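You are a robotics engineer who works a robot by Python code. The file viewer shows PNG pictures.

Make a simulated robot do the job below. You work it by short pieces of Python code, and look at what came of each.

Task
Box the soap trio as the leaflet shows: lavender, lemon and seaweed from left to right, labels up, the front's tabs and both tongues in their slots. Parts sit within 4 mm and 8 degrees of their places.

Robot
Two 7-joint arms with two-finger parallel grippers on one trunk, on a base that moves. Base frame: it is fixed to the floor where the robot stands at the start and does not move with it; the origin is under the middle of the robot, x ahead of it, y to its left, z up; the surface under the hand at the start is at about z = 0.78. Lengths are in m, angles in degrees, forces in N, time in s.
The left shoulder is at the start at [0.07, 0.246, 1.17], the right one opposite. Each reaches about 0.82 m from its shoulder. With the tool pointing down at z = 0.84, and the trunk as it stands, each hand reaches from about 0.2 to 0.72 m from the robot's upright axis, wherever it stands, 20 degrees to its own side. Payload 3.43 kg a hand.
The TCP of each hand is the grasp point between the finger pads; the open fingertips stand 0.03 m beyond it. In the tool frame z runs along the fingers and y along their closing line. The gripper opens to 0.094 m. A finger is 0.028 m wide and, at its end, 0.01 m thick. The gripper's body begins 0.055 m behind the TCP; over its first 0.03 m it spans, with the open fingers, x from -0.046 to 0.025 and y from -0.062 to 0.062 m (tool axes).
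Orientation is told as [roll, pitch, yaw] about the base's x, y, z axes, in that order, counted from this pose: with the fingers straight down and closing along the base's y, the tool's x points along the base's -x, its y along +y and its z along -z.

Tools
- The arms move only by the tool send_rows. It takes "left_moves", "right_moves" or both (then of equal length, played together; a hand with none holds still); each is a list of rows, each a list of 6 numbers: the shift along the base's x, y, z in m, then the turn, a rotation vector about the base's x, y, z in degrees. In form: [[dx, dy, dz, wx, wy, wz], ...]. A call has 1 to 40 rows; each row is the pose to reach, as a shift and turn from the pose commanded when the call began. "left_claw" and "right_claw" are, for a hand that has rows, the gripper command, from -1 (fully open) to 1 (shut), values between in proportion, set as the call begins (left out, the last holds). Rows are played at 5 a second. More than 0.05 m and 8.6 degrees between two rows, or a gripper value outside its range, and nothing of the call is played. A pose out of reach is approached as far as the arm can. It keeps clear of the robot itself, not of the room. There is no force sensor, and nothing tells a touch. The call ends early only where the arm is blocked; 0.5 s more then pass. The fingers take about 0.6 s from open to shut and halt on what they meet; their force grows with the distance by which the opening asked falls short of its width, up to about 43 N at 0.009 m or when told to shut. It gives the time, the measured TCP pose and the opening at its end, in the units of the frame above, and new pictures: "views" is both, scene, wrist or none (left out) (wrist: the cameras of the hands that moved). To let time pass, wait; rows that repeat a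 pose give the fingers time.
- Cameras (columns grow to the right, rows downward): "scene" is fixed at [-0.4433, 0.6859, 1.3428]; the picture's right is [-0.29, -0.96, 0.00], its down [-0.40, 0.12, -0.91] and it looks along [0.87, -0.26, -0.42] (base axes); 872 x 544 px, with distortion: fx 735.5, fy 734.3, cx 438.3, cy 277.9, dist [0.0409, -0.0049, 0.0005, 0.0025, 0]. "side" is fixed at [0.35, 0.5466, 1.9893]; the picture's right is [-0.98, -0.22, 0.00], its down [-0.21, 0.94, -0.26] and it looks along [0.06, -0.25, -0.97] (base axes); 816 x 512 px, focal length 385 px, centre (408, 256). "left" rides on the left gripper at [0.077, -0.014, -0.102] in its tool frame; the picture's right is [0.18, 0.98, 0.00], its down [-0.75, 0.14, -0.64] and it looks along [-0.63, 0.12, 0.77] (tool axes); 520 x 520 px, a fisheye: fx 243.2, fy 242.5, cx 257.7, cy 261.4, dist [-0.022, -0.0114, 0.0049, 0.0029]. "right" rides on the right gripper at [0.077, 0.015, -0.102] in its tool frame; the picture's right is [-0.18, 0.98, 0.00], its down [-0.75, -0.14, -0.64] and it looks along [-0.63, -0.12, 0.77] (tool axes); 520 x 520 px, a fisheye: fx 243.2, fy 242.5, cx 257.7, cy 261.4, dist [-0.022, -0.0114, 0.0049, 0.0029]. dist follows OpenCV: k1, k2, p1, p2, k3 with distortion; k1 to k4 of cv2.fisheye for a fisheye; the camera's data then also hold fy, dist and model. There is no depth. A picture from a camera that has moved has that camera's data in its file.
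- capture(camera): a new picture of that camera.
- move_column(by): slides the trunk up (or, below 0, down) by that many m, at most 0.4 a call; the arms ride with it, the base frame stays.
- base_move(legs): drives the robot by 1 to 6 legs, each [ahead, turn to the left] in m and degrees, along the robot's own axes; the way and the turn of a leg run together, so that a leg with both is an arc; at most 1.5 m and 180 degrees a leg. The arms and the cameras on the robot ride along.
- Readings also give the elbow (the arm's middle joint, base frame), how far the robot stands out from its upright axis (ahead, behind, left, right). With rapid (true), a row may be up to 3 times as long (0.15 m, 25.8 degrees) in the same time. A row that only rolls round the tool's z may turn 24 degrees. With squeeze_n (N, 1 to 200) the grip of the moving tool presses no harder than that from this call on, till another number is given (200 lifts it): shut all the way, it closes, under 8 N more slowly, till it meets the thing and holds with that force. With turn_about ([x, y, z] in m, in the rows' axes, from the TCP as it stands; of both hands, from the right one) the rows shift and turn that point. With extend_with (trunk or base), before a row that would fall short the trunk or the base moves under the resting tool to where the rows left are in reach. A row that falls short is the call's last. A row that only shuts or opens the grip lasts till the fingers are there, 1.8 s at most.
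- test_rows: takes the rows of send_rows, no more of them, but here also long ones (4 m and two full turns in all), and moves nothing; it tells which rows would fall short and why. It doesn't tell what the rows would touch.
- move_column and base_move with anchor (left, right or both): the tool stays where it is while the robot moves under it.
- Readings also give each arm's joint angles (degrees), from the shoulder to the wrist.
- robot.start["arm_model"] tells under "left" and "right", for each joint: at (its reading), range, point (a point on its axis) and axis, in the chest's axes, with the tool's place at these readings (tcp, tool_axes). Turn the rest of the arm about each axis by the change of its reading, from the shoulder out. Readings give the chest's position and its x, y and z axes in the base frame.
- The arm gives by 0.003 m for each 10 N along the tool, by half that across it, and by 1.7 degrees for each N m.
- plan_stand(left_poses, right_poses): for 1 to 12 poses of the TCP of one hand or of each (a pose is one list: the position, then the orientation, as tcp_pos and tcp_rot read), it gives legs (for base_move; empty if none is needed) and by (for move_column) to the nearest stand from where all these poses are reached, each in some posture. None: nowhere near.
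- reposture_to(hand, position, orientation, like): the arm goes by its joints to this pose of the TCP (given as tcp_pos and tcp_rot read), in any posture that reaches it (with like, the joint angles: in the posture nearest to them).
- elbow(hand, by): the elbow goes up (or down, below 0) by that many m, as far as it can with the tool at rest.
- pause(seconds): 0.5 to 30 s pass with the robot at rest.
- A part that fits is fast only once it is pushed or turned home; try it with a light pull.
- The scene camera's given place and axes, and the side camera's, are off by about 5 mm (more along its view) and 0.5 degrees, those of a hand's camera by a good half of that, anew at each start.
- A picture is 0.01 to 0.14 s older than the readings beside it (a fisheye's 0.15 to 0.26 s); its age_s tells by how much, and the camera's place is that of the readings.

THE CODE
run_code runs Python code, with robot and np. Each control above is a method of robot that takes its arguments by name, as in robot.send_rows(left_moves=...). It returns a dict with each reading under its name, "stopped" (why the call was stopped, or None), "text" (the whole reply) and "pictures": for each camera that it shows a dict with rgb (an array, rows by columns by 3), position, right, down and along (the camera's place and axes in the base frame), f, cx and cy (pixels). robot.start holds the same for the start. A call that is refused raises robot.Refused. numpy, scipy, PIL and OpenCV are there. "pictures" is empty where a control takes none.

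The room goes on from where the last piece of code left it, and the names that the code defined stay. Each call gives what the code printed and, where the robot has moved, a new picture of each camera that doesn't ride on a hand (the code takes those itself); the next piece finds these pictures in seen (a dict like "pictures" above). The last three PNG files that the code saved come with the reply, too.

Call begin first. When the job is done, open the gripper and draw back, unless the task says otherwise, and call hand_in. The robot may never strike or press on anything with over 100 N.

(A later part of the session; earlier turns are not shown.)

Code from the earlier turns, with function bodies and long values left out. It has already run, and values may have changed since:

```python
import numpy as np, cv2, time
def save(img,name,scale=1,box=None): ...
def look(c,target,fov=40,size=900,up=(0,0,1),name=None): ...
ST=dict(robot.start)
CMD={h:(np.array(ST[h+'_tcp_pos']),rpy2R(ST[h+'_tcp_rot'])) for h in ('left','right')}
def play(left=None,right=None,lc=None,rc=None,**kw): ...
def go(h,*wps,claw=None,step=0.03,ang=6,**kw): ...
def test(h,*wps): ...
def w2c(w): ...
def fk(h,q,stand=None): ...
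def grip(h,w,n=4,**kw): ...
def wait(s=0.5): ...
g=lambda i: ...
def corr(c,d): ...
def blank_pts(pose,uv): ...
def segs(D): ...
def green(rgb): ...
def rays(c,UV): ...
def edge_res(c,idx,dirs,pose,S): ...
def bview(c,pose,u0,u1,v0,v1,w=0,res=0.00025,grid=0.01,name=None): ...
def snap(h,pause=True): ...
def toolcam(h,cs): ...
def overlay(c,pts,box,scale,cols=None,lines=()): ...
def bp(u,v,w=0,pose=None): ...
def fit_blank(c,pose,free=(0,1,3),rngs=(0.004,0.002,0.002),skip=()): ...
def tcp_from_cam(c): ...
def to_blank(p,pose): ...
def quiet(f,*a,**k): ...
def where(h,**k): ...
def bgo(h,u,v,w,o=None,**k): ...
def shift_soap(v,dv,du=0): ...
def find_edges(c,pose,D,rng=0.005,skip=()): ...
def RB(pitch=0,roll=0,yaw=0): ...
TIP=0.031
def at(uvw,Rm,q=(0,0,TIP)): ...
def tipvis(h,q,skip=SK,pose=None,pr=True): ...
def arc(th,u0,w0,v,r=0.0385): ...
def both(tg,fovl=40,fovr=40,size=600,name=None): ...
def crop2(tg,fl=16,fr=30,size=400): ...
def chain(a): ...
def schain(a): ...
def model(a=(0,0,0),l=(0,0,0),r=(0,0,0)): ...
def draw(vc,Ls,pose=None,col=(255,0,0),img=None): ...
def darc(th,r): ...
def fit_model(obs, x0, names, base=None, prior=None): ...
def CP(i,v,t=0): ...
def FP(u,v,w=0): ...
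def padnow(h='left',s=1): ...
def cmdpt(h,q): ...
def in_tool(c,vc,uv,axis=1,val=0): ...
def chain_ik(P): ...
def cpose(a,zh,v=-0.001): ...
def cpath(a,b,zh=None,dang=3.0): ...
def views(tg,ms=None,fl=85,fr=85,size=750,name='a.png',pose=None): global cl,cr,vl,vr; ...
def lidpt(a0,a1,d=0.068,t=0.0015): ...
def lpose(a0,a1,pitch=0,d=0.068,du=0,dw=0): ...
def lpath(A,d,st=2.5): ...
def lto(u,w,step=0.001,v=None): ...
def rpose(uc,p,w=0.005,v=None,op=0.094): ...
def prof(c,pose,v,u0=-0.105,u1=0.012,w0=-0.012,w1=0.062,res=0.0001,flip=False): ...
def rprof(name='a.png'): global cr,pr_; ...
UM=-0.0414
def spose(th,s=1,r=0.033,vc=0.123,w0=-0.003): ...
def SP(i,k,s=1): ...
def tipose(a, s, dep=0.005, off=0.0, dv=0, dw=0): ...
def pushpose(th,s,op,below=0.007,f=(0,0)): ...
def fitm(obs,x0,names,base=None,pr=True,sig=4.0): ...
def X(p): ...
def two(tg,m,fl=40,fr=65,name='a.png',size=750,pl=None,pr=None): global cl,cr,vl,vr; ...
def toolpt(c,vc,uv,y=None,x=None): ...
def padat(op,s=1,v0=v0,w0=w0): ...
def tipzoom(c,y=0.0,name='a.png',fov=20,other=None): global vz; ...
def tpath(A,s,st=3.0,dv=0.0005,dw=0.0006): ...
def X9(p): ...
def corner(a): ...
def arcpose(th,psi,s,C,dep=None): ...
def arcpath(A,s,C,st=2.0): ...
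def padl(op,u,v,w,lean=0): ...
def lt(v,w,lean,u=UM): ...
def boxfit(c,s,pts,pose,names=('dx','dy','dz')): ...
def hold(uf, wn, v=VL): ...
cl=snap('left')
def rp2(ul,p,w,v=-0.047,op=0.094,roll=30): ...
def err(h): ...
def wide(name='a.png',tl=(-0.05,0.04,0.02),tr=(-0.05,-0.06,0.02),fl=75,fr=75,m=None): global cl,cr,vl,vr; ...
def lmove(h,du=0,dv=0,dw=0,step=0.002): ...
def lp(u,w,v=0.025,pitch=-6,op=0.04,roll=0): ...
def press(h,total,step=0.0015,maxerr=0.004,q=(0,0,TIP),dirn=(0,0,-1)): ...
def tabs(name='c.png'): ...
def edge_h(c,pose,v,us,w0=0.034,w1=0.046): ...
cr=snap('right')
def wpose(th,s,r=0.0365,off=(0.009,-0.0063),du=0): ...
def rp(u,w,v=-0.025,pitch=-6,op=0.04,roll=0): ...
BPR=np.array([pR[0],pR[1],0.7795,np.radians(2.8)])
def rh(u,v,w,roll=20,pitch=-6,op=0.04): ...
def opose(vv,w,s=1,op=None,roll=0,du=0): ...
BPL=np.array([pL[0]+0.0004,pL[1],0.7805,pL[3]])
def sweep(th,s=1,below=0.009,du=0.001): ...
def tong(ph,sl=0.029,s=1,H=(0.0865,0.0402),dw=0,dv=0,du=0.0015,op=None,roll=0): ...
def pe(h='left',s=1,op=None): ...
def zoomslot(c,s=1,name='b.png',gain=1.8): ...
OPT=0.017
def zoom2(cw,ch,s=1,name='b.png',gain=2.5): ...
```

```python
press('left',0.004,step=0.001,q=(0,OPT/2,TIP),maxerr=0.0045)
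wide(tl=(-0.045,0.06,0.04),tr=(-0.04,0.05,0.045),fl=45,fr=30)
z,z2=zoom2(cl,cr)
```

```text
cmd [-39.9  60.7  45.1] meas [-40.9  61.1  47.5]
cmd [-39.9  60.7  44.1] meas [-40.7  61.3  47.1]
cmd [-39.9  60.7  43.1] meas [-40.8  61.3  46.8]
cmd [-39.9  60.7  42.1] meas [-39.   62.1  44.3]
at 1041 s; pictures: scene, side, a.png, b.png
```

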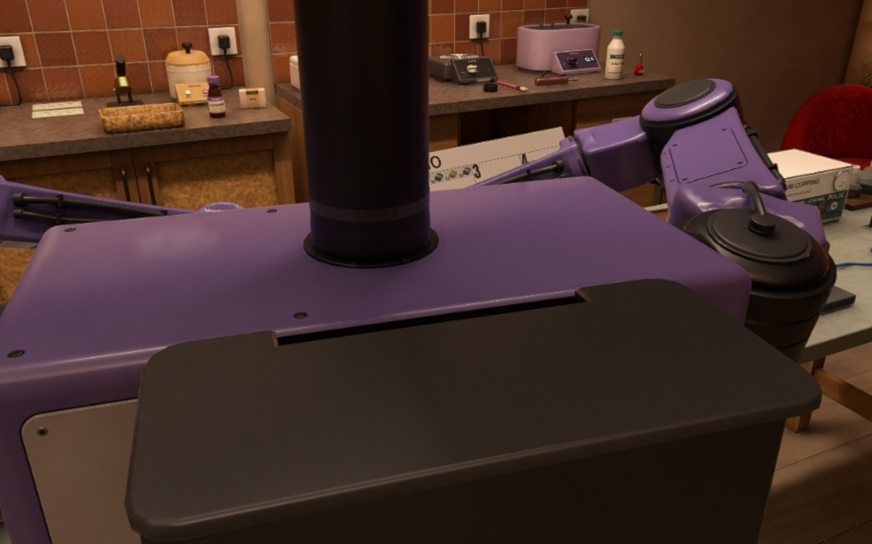

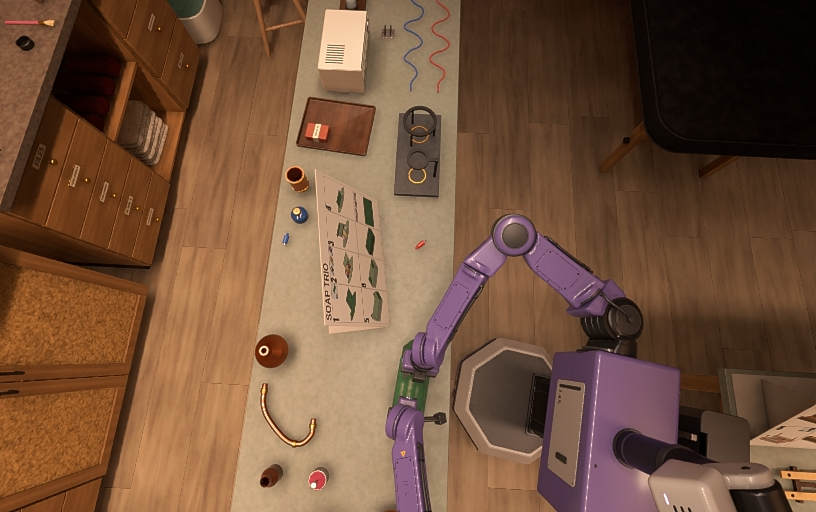

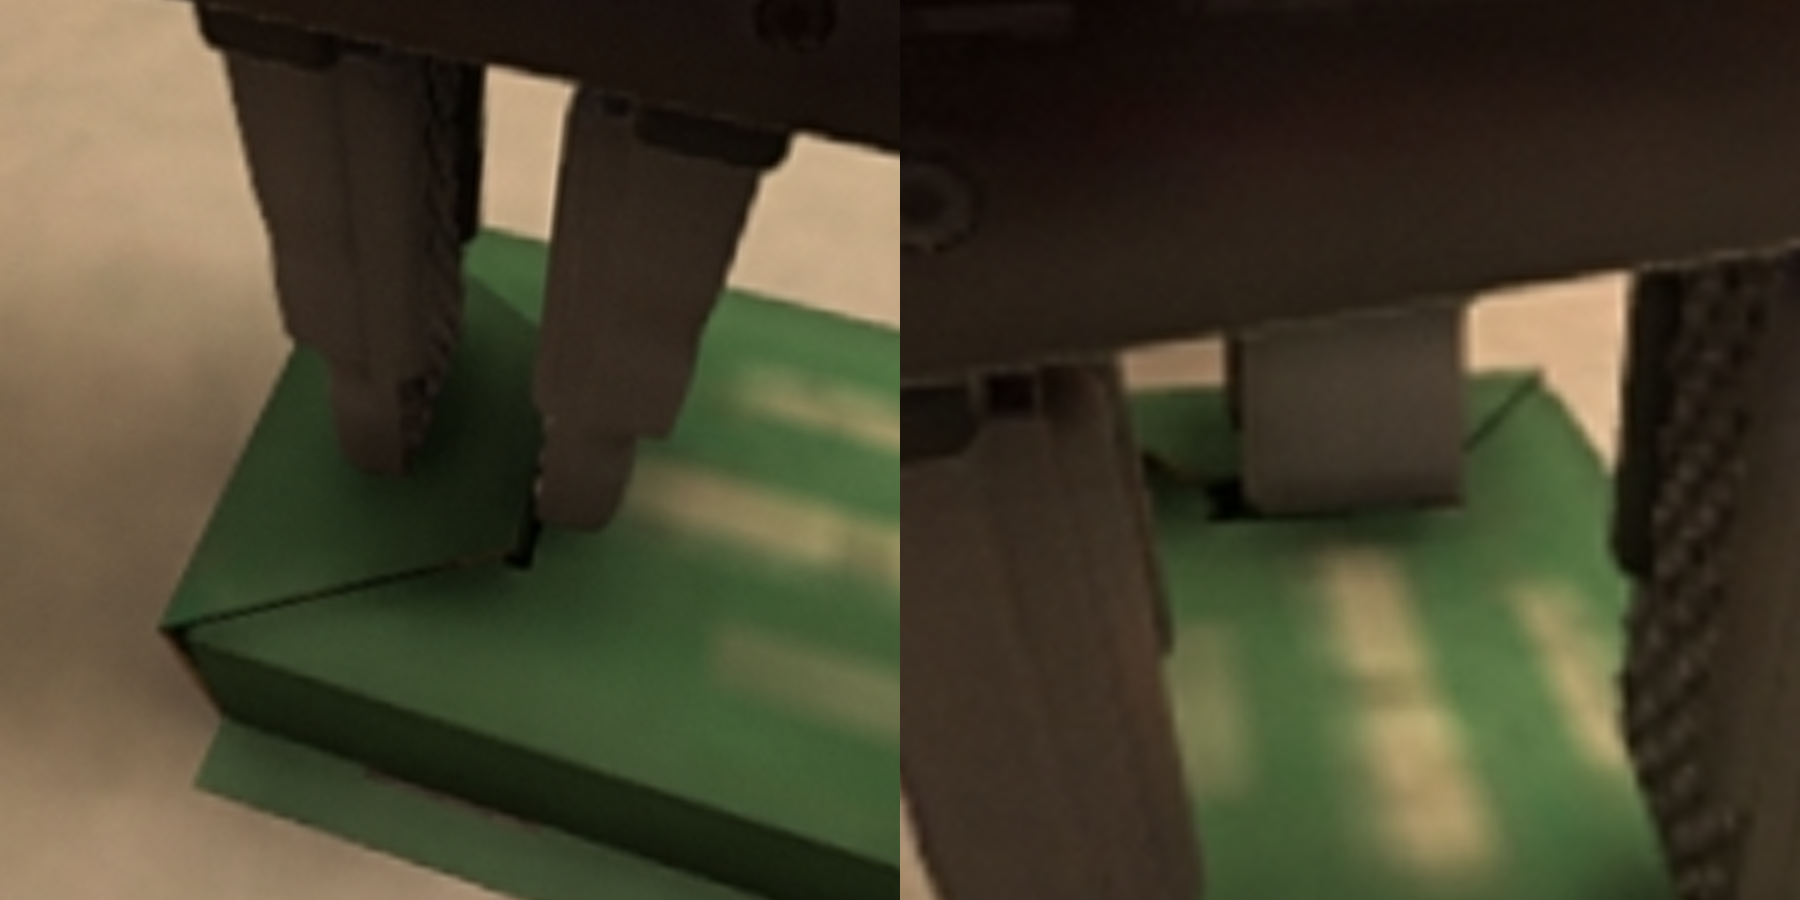

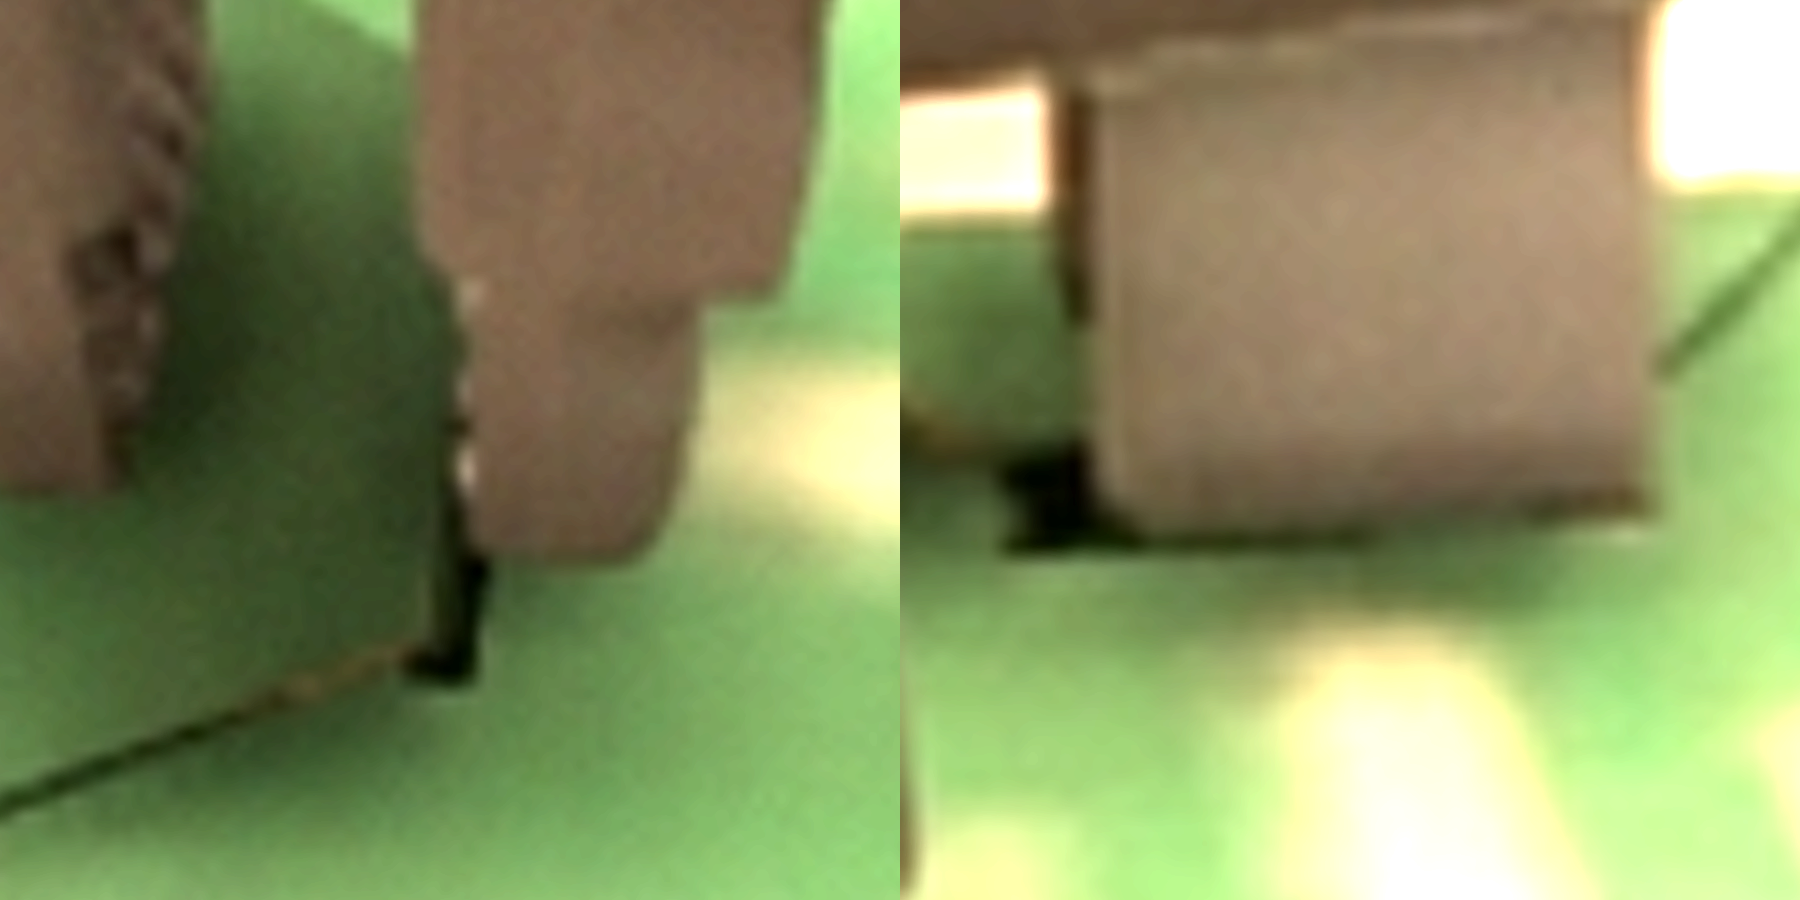

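```python
p0,R_=CMD['left']; dvv=bp(0,1,0)-bp(0,0,0)
OPT=0.026
play(left=[(p0-dvv*0.0075*k/4,R_) for k in (1,2,3,4,4,4)],lc=w2c(OPT),squeeze_n=20)
print(ST['left_width'],err('left'),pe())
press('left',0.008,step=0.001,q=(0,OPT/2,TIP),maxerr=0.0055)
wide(tl=(-0.045,0.06,0.04),tr=(-0.04,0.05,0.045),fl=45,fr=30)
z,z2=zoom2(cl,cr)
```

```text
0.0259 [0.6 1.6 1.9] [-39.1  59.3  44. ]
cmd [-39.9  57.7  41.1] meas [-39.2  59.1  43.5]
cmd [-39.9  57.7  40.1] meas [-40.   58.7  43.1]
cmd [-39.9  57.7  39.1] meas [-40.   58.6  43.1]
cmd [-39.9  57.7  38.1] meas [-40.5  59.3  42.6]
cmd [-39.9  57.7  37.1] meas [-40.6  59.3  42.5]
cmd [-39.9  57.7  36.1] meas [-40.4  59.   42.1]
contact
at 1045 s; pictures: scene, side, a.png, b.png
```

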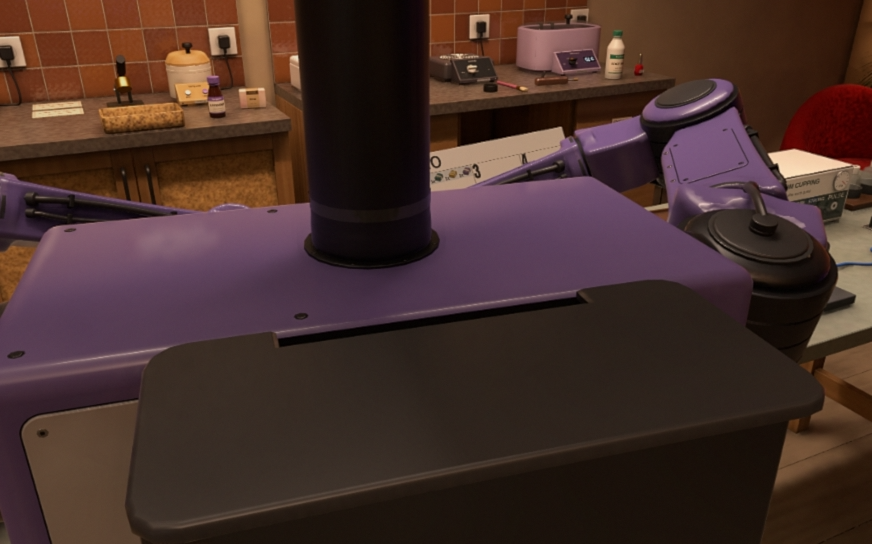

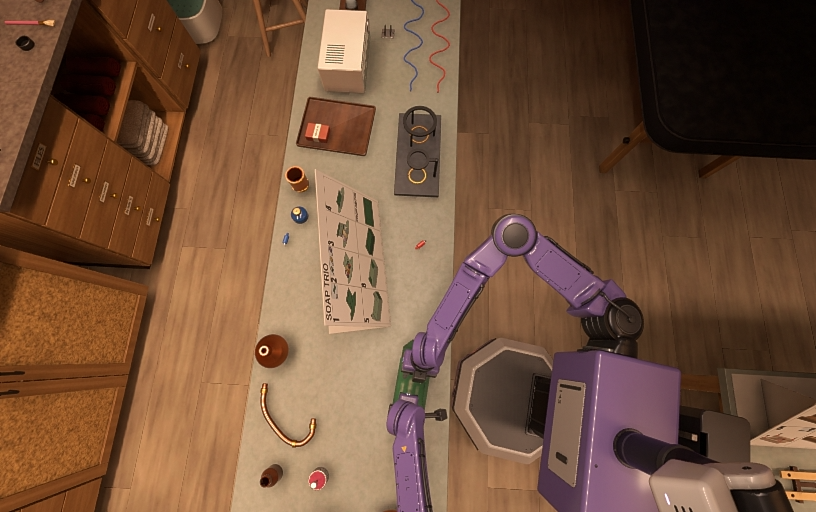

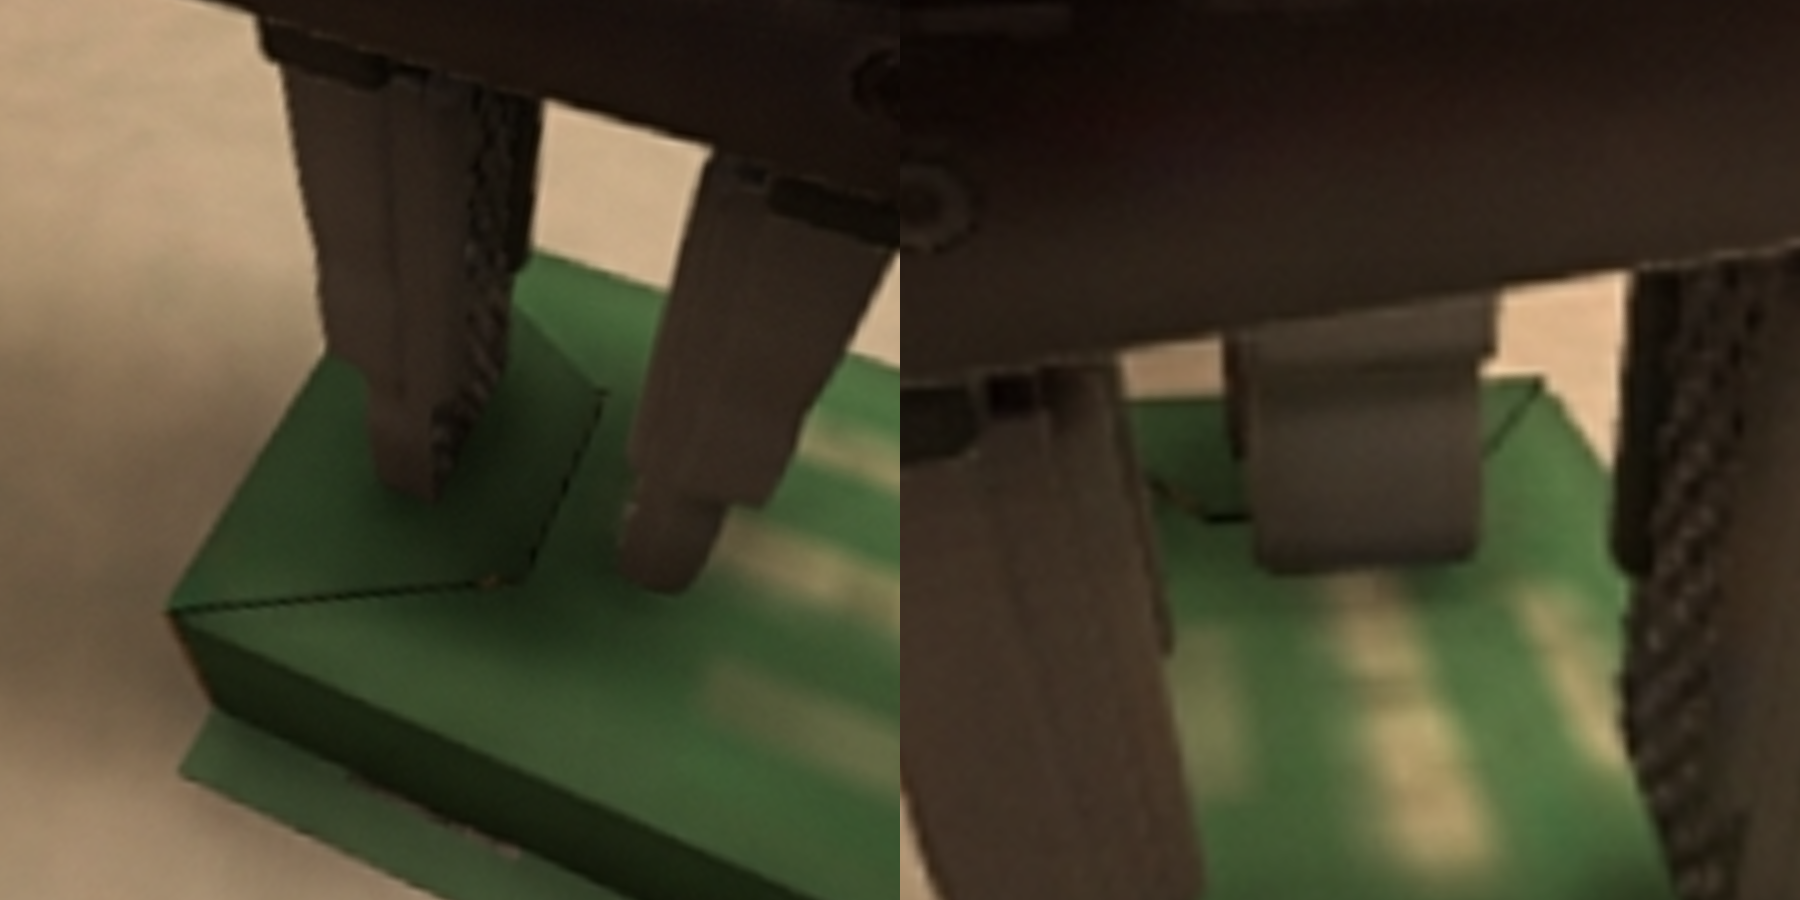

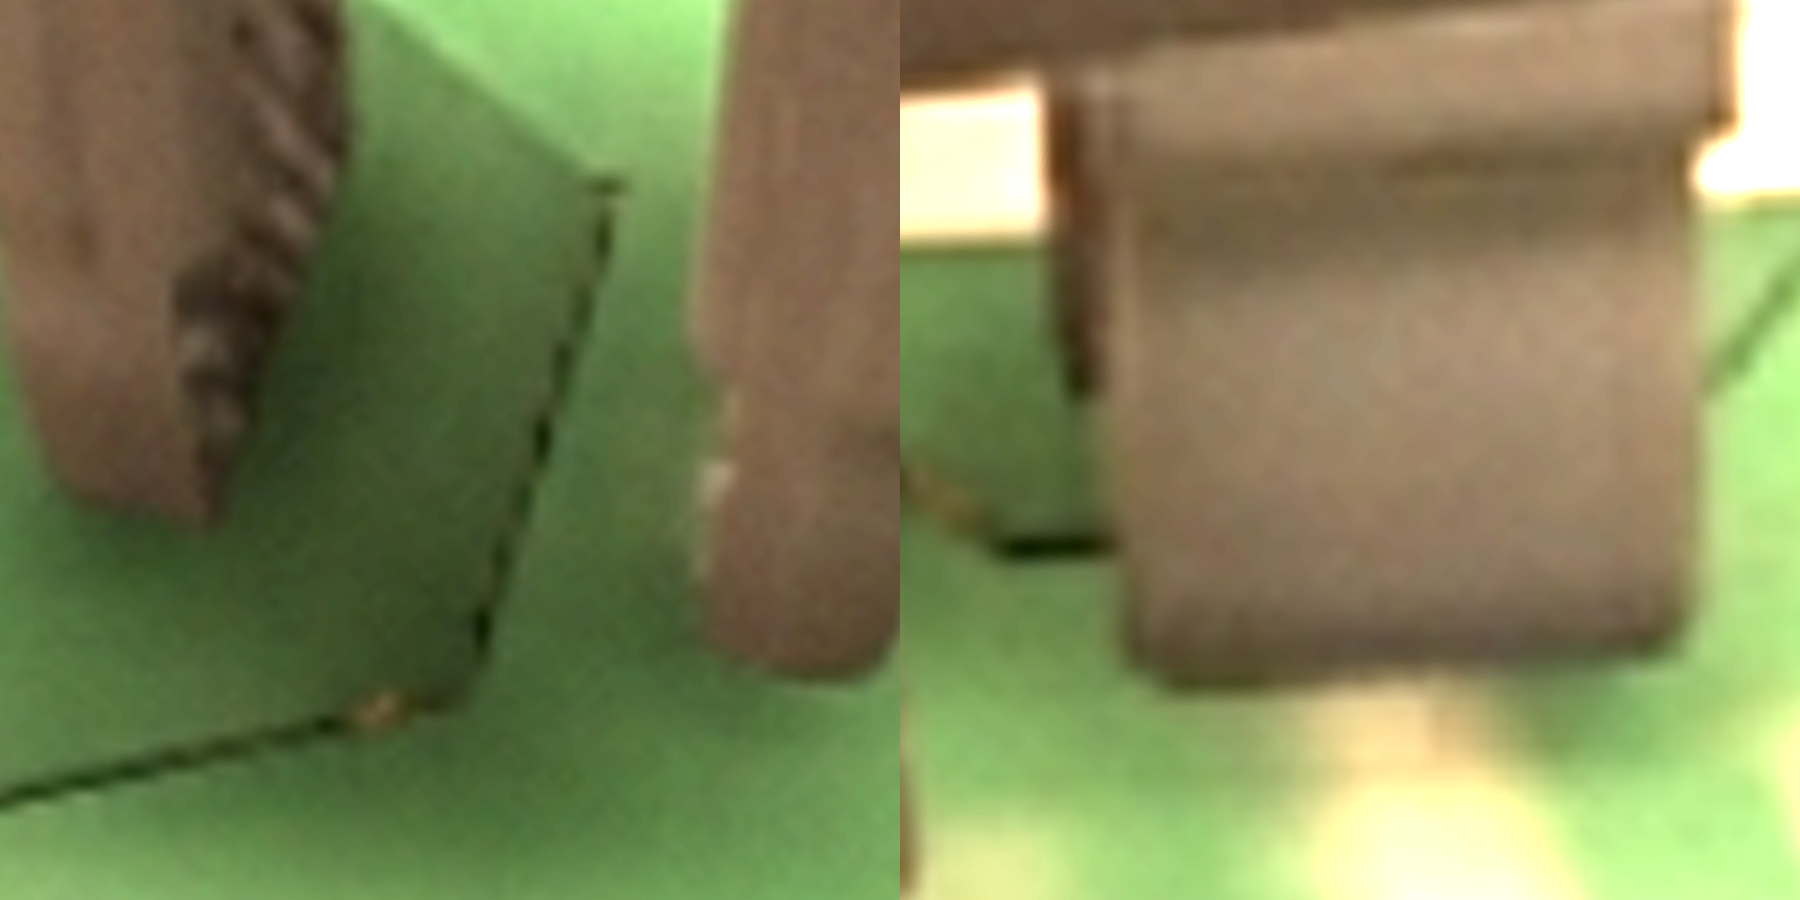

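```python
lmove('left',dw=0.011,step=0.0015); wait(2)
print(err('left'),pe())
wide(tl=(-0.045,0.06,0.04),tr=(-0.04,0.05,0.045),fl=45,fr=30)
z,z2=zoom2(cl,cr)
```

```text
[-2.3  2.4  1.4] [-42.   60.1  48.5]
at 1049 s; pictures: scene, side, a.png, b.png
```

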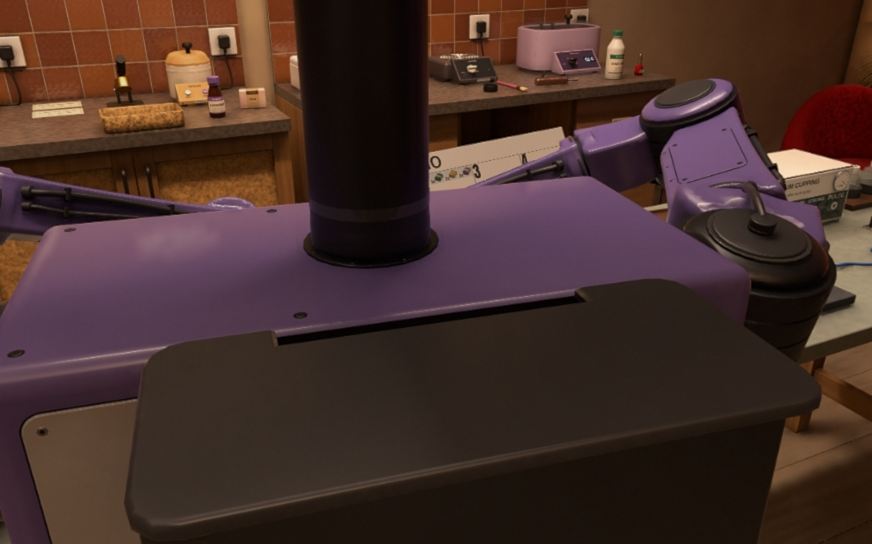

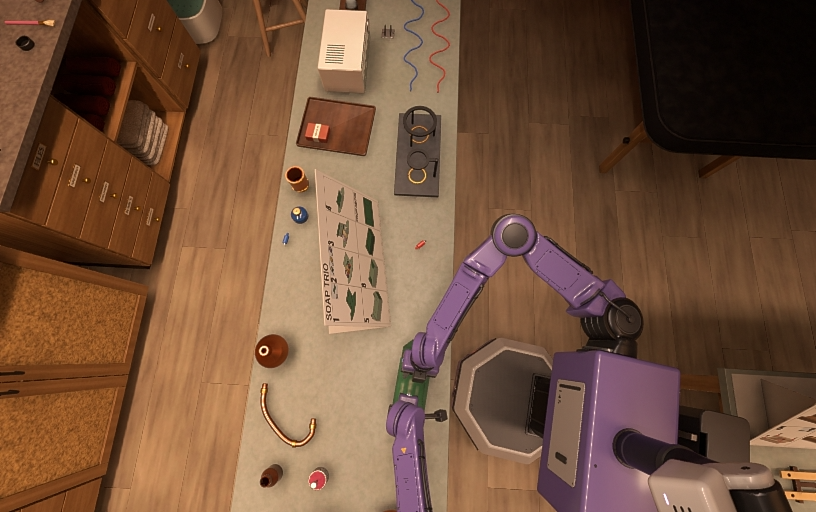

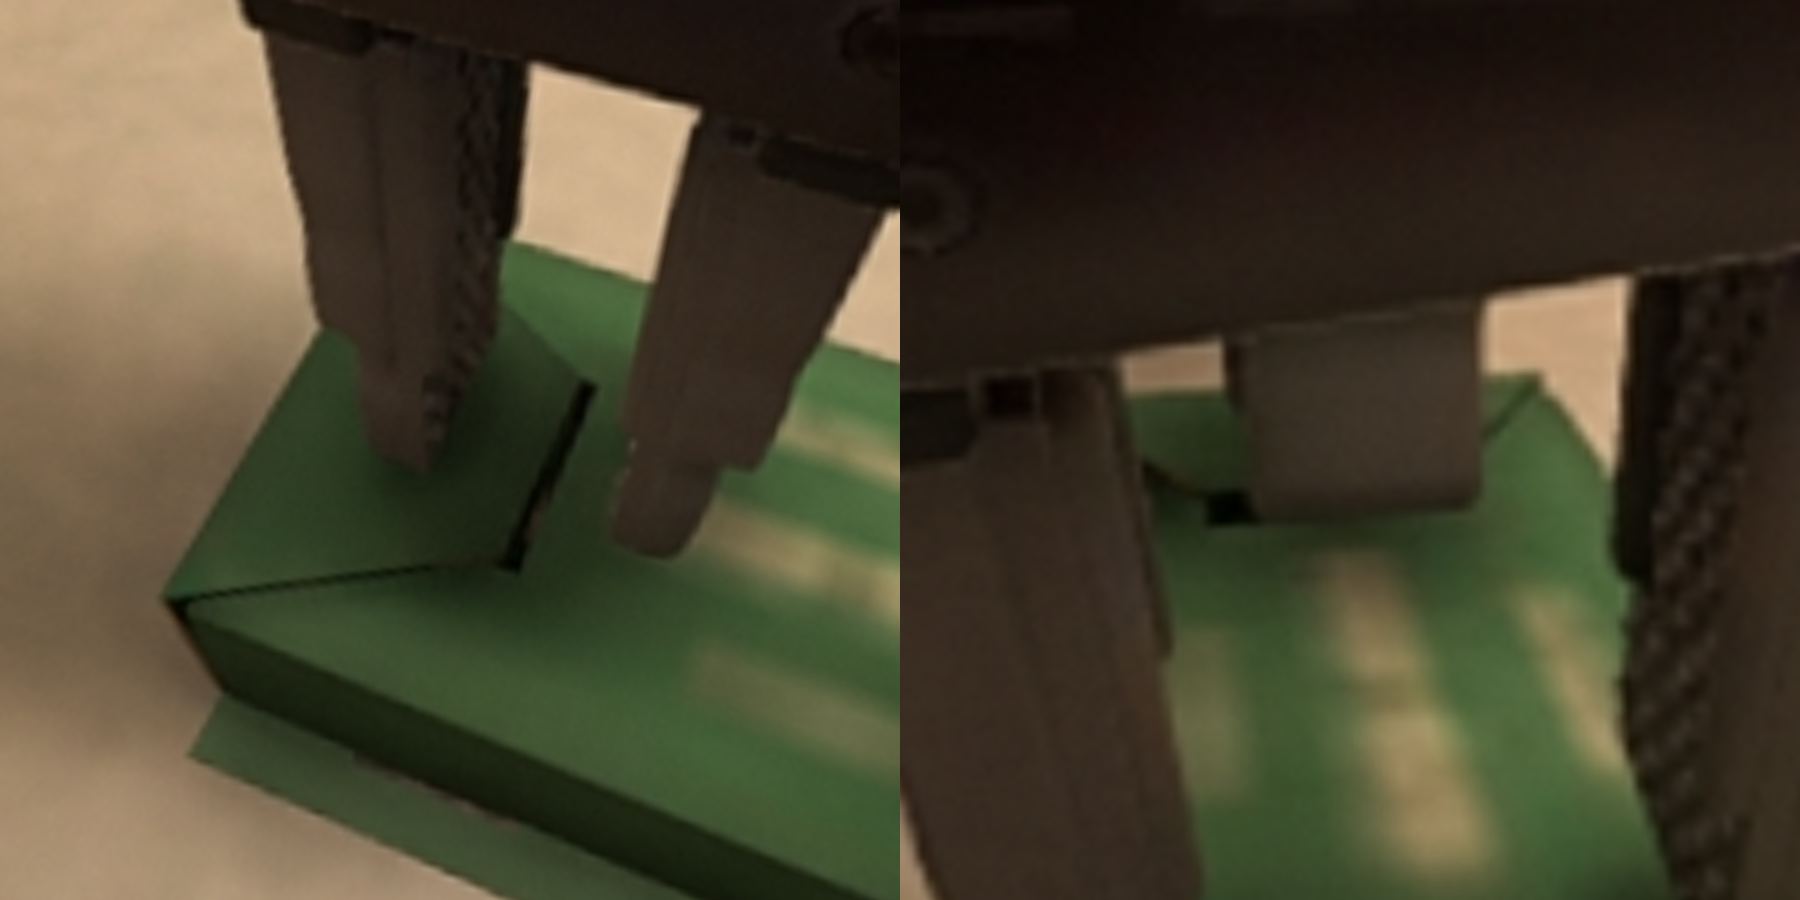

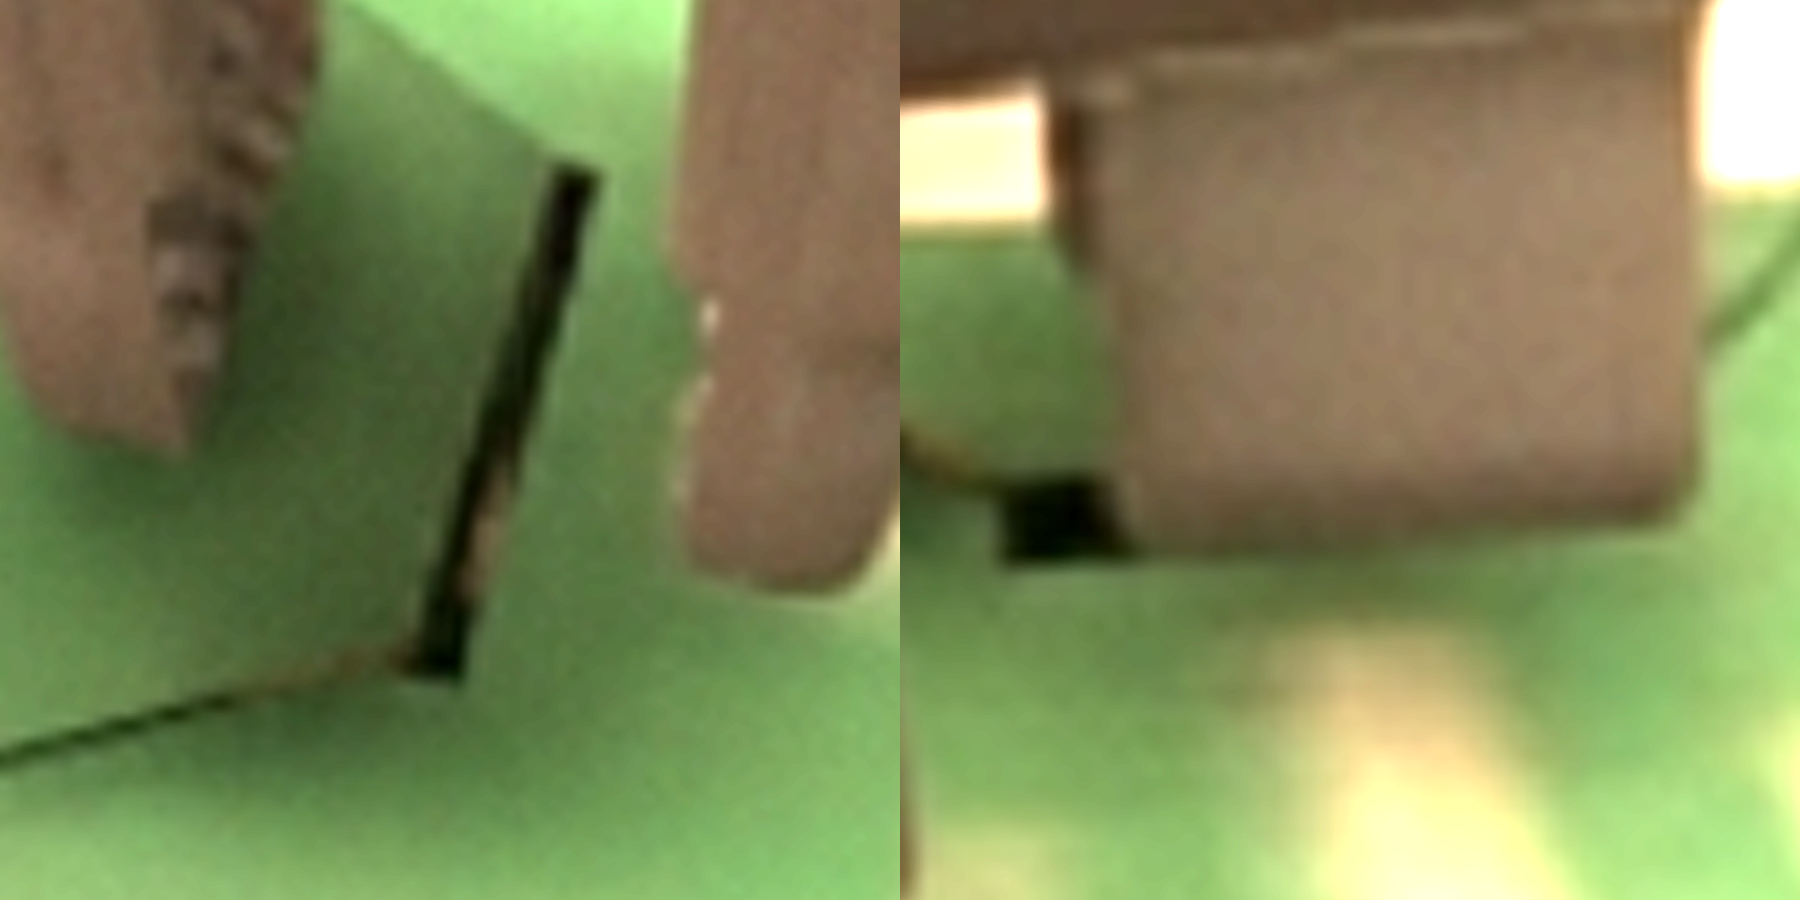

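```python
lmove('left',dw=0.025,step=0.004)
ims=[]
for dt in (0.5,3,6):
    wait(dt); cr=snap('right',False)
    ims.append(np.clip(look(cr,bp(-0.0414,0.055,0.042),fov=18,size=600)['rgb']*1.6,0,255).astype(np.uint8))
save(np.hstack(ims),'b.png')
wide(tl=(-0.045,0.06,0.04),tr=(-0.04,0.05,0.045),fl=45,fr=30)
```

```text
at 1061 s; pictures: scene, side, b.png, a.png
```

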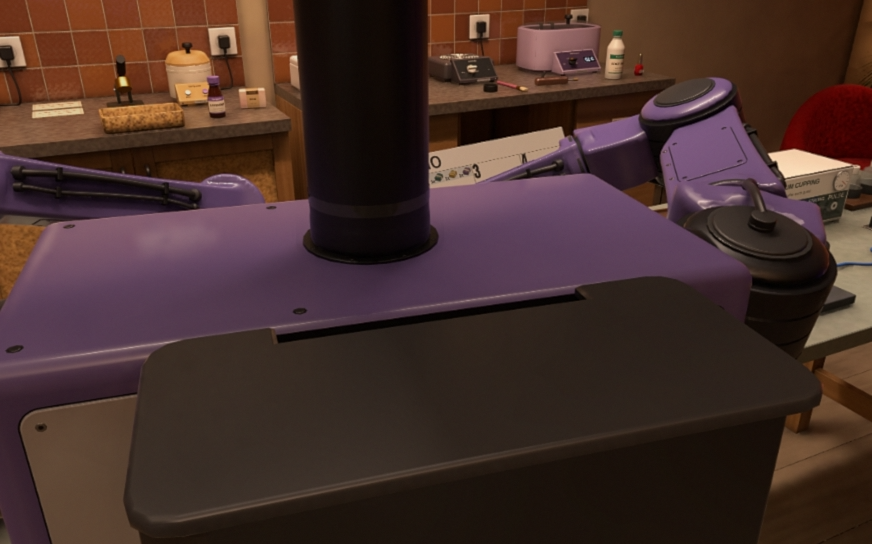

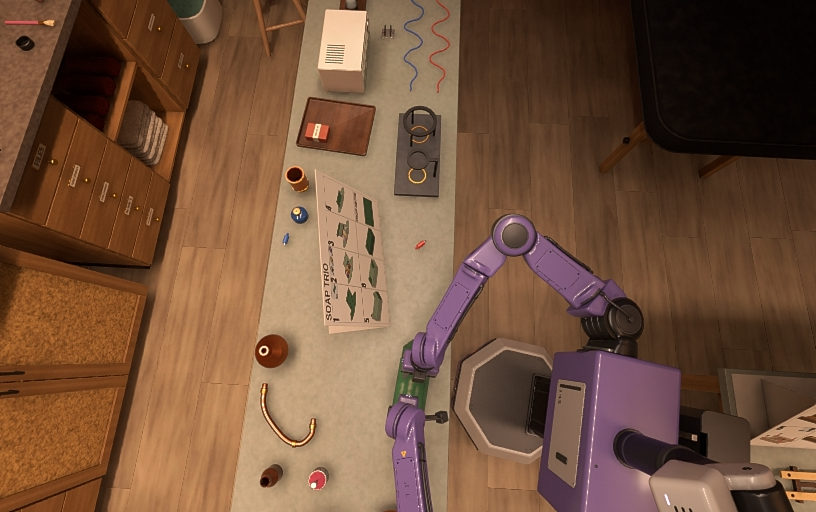

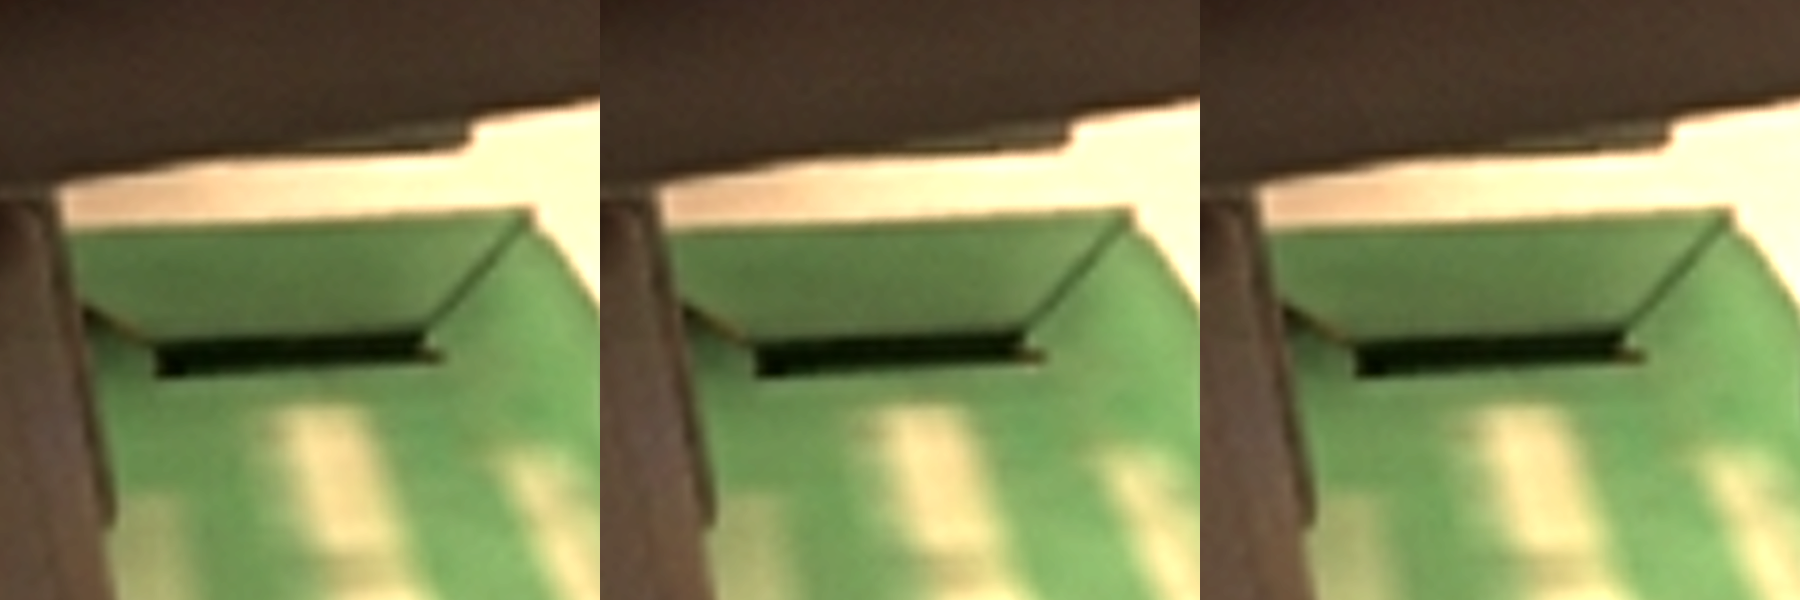

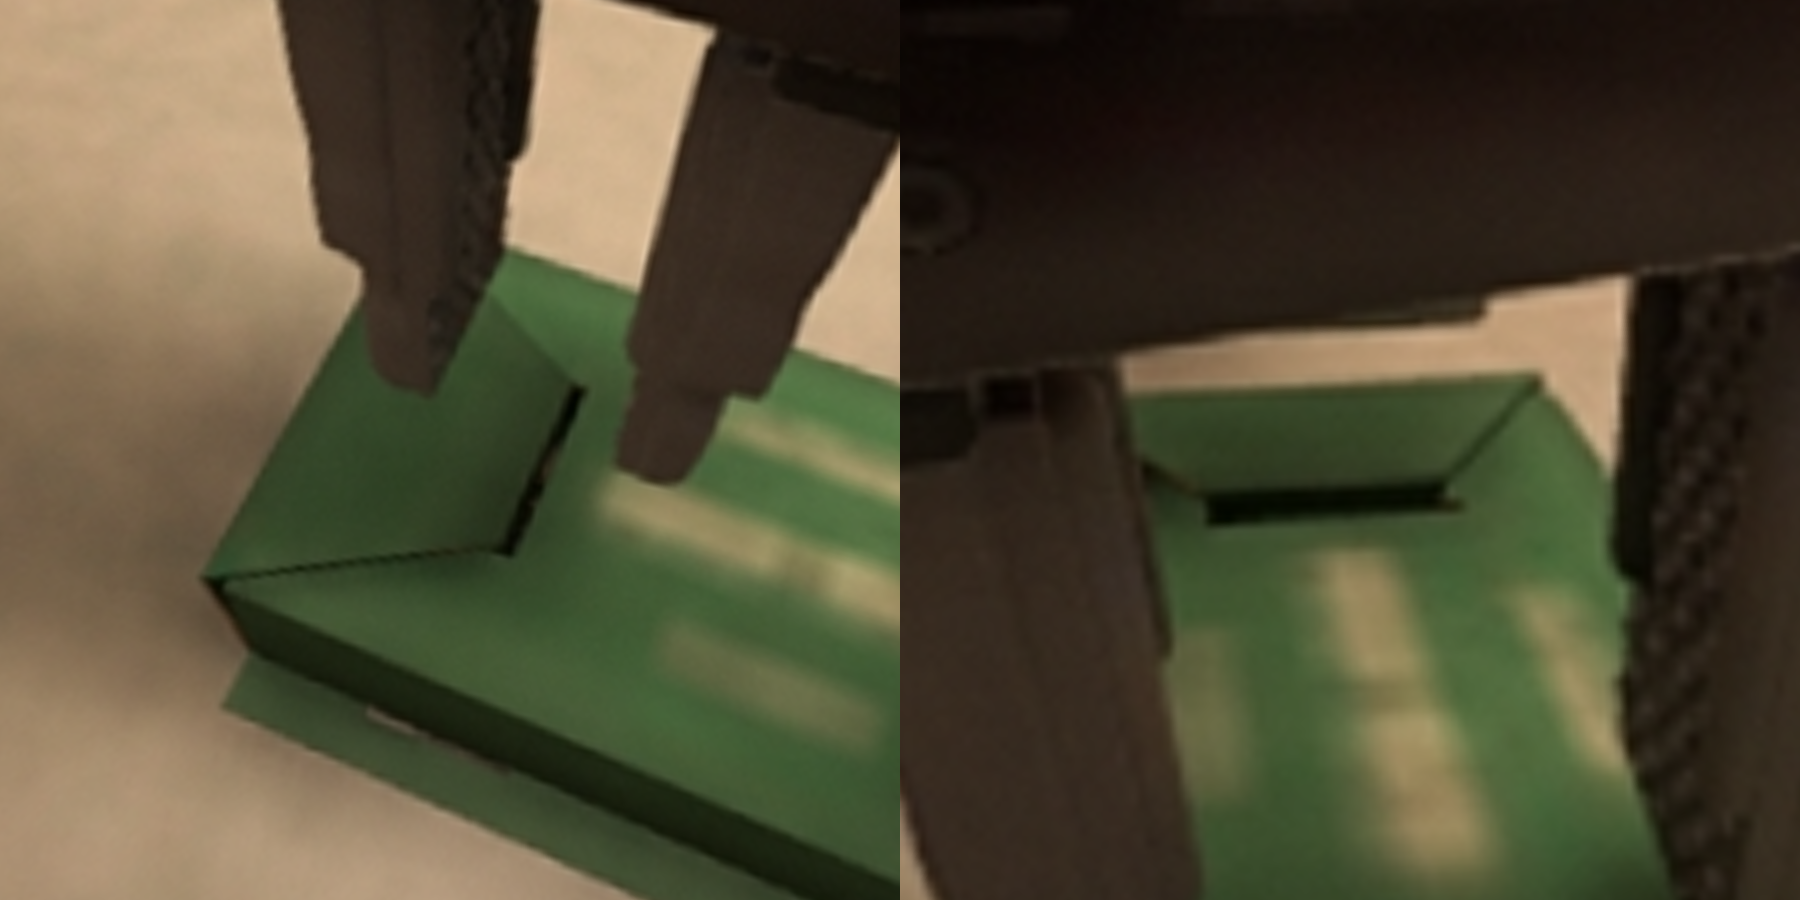

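```python
BP=BPR
lmove('right',dw=0.015,step=0.003)
go('right',at((UM,-0.11,0.10),RB(0,10,90)),step=0.012,ang=4)
BP=BPL
def lh(u,v,w,roll=-20,pitch=0,op=0.036): return at((u,v,w),RB(pitch,roll,-90),(0.0135,0,TIP))
print(test('left',lh(UM,0.062,0.07),lh(UM,0.062,0.04)))
go('left',lh(UM,0.062,0.07),claw=w2c(0.036),step=0.012,ang=8)
go('left',lh(UM,0.062,0.052),step=0.005)
print(err('left'),ST['left_width'],ST['left_joint angles'])
wide(tl=(-0.04,0.0,0.04),tr=(-0.04,-0.06,0.03),fl=70,fr=70)
```

```text
every row is in reach
[-0.5  0.9  1.4] 0.0353 [84.5, 45.8, 83.4, 109.1, -68.0, -74.5, -4.4]
at 1069 s; pictures: scene, side, a.png
```

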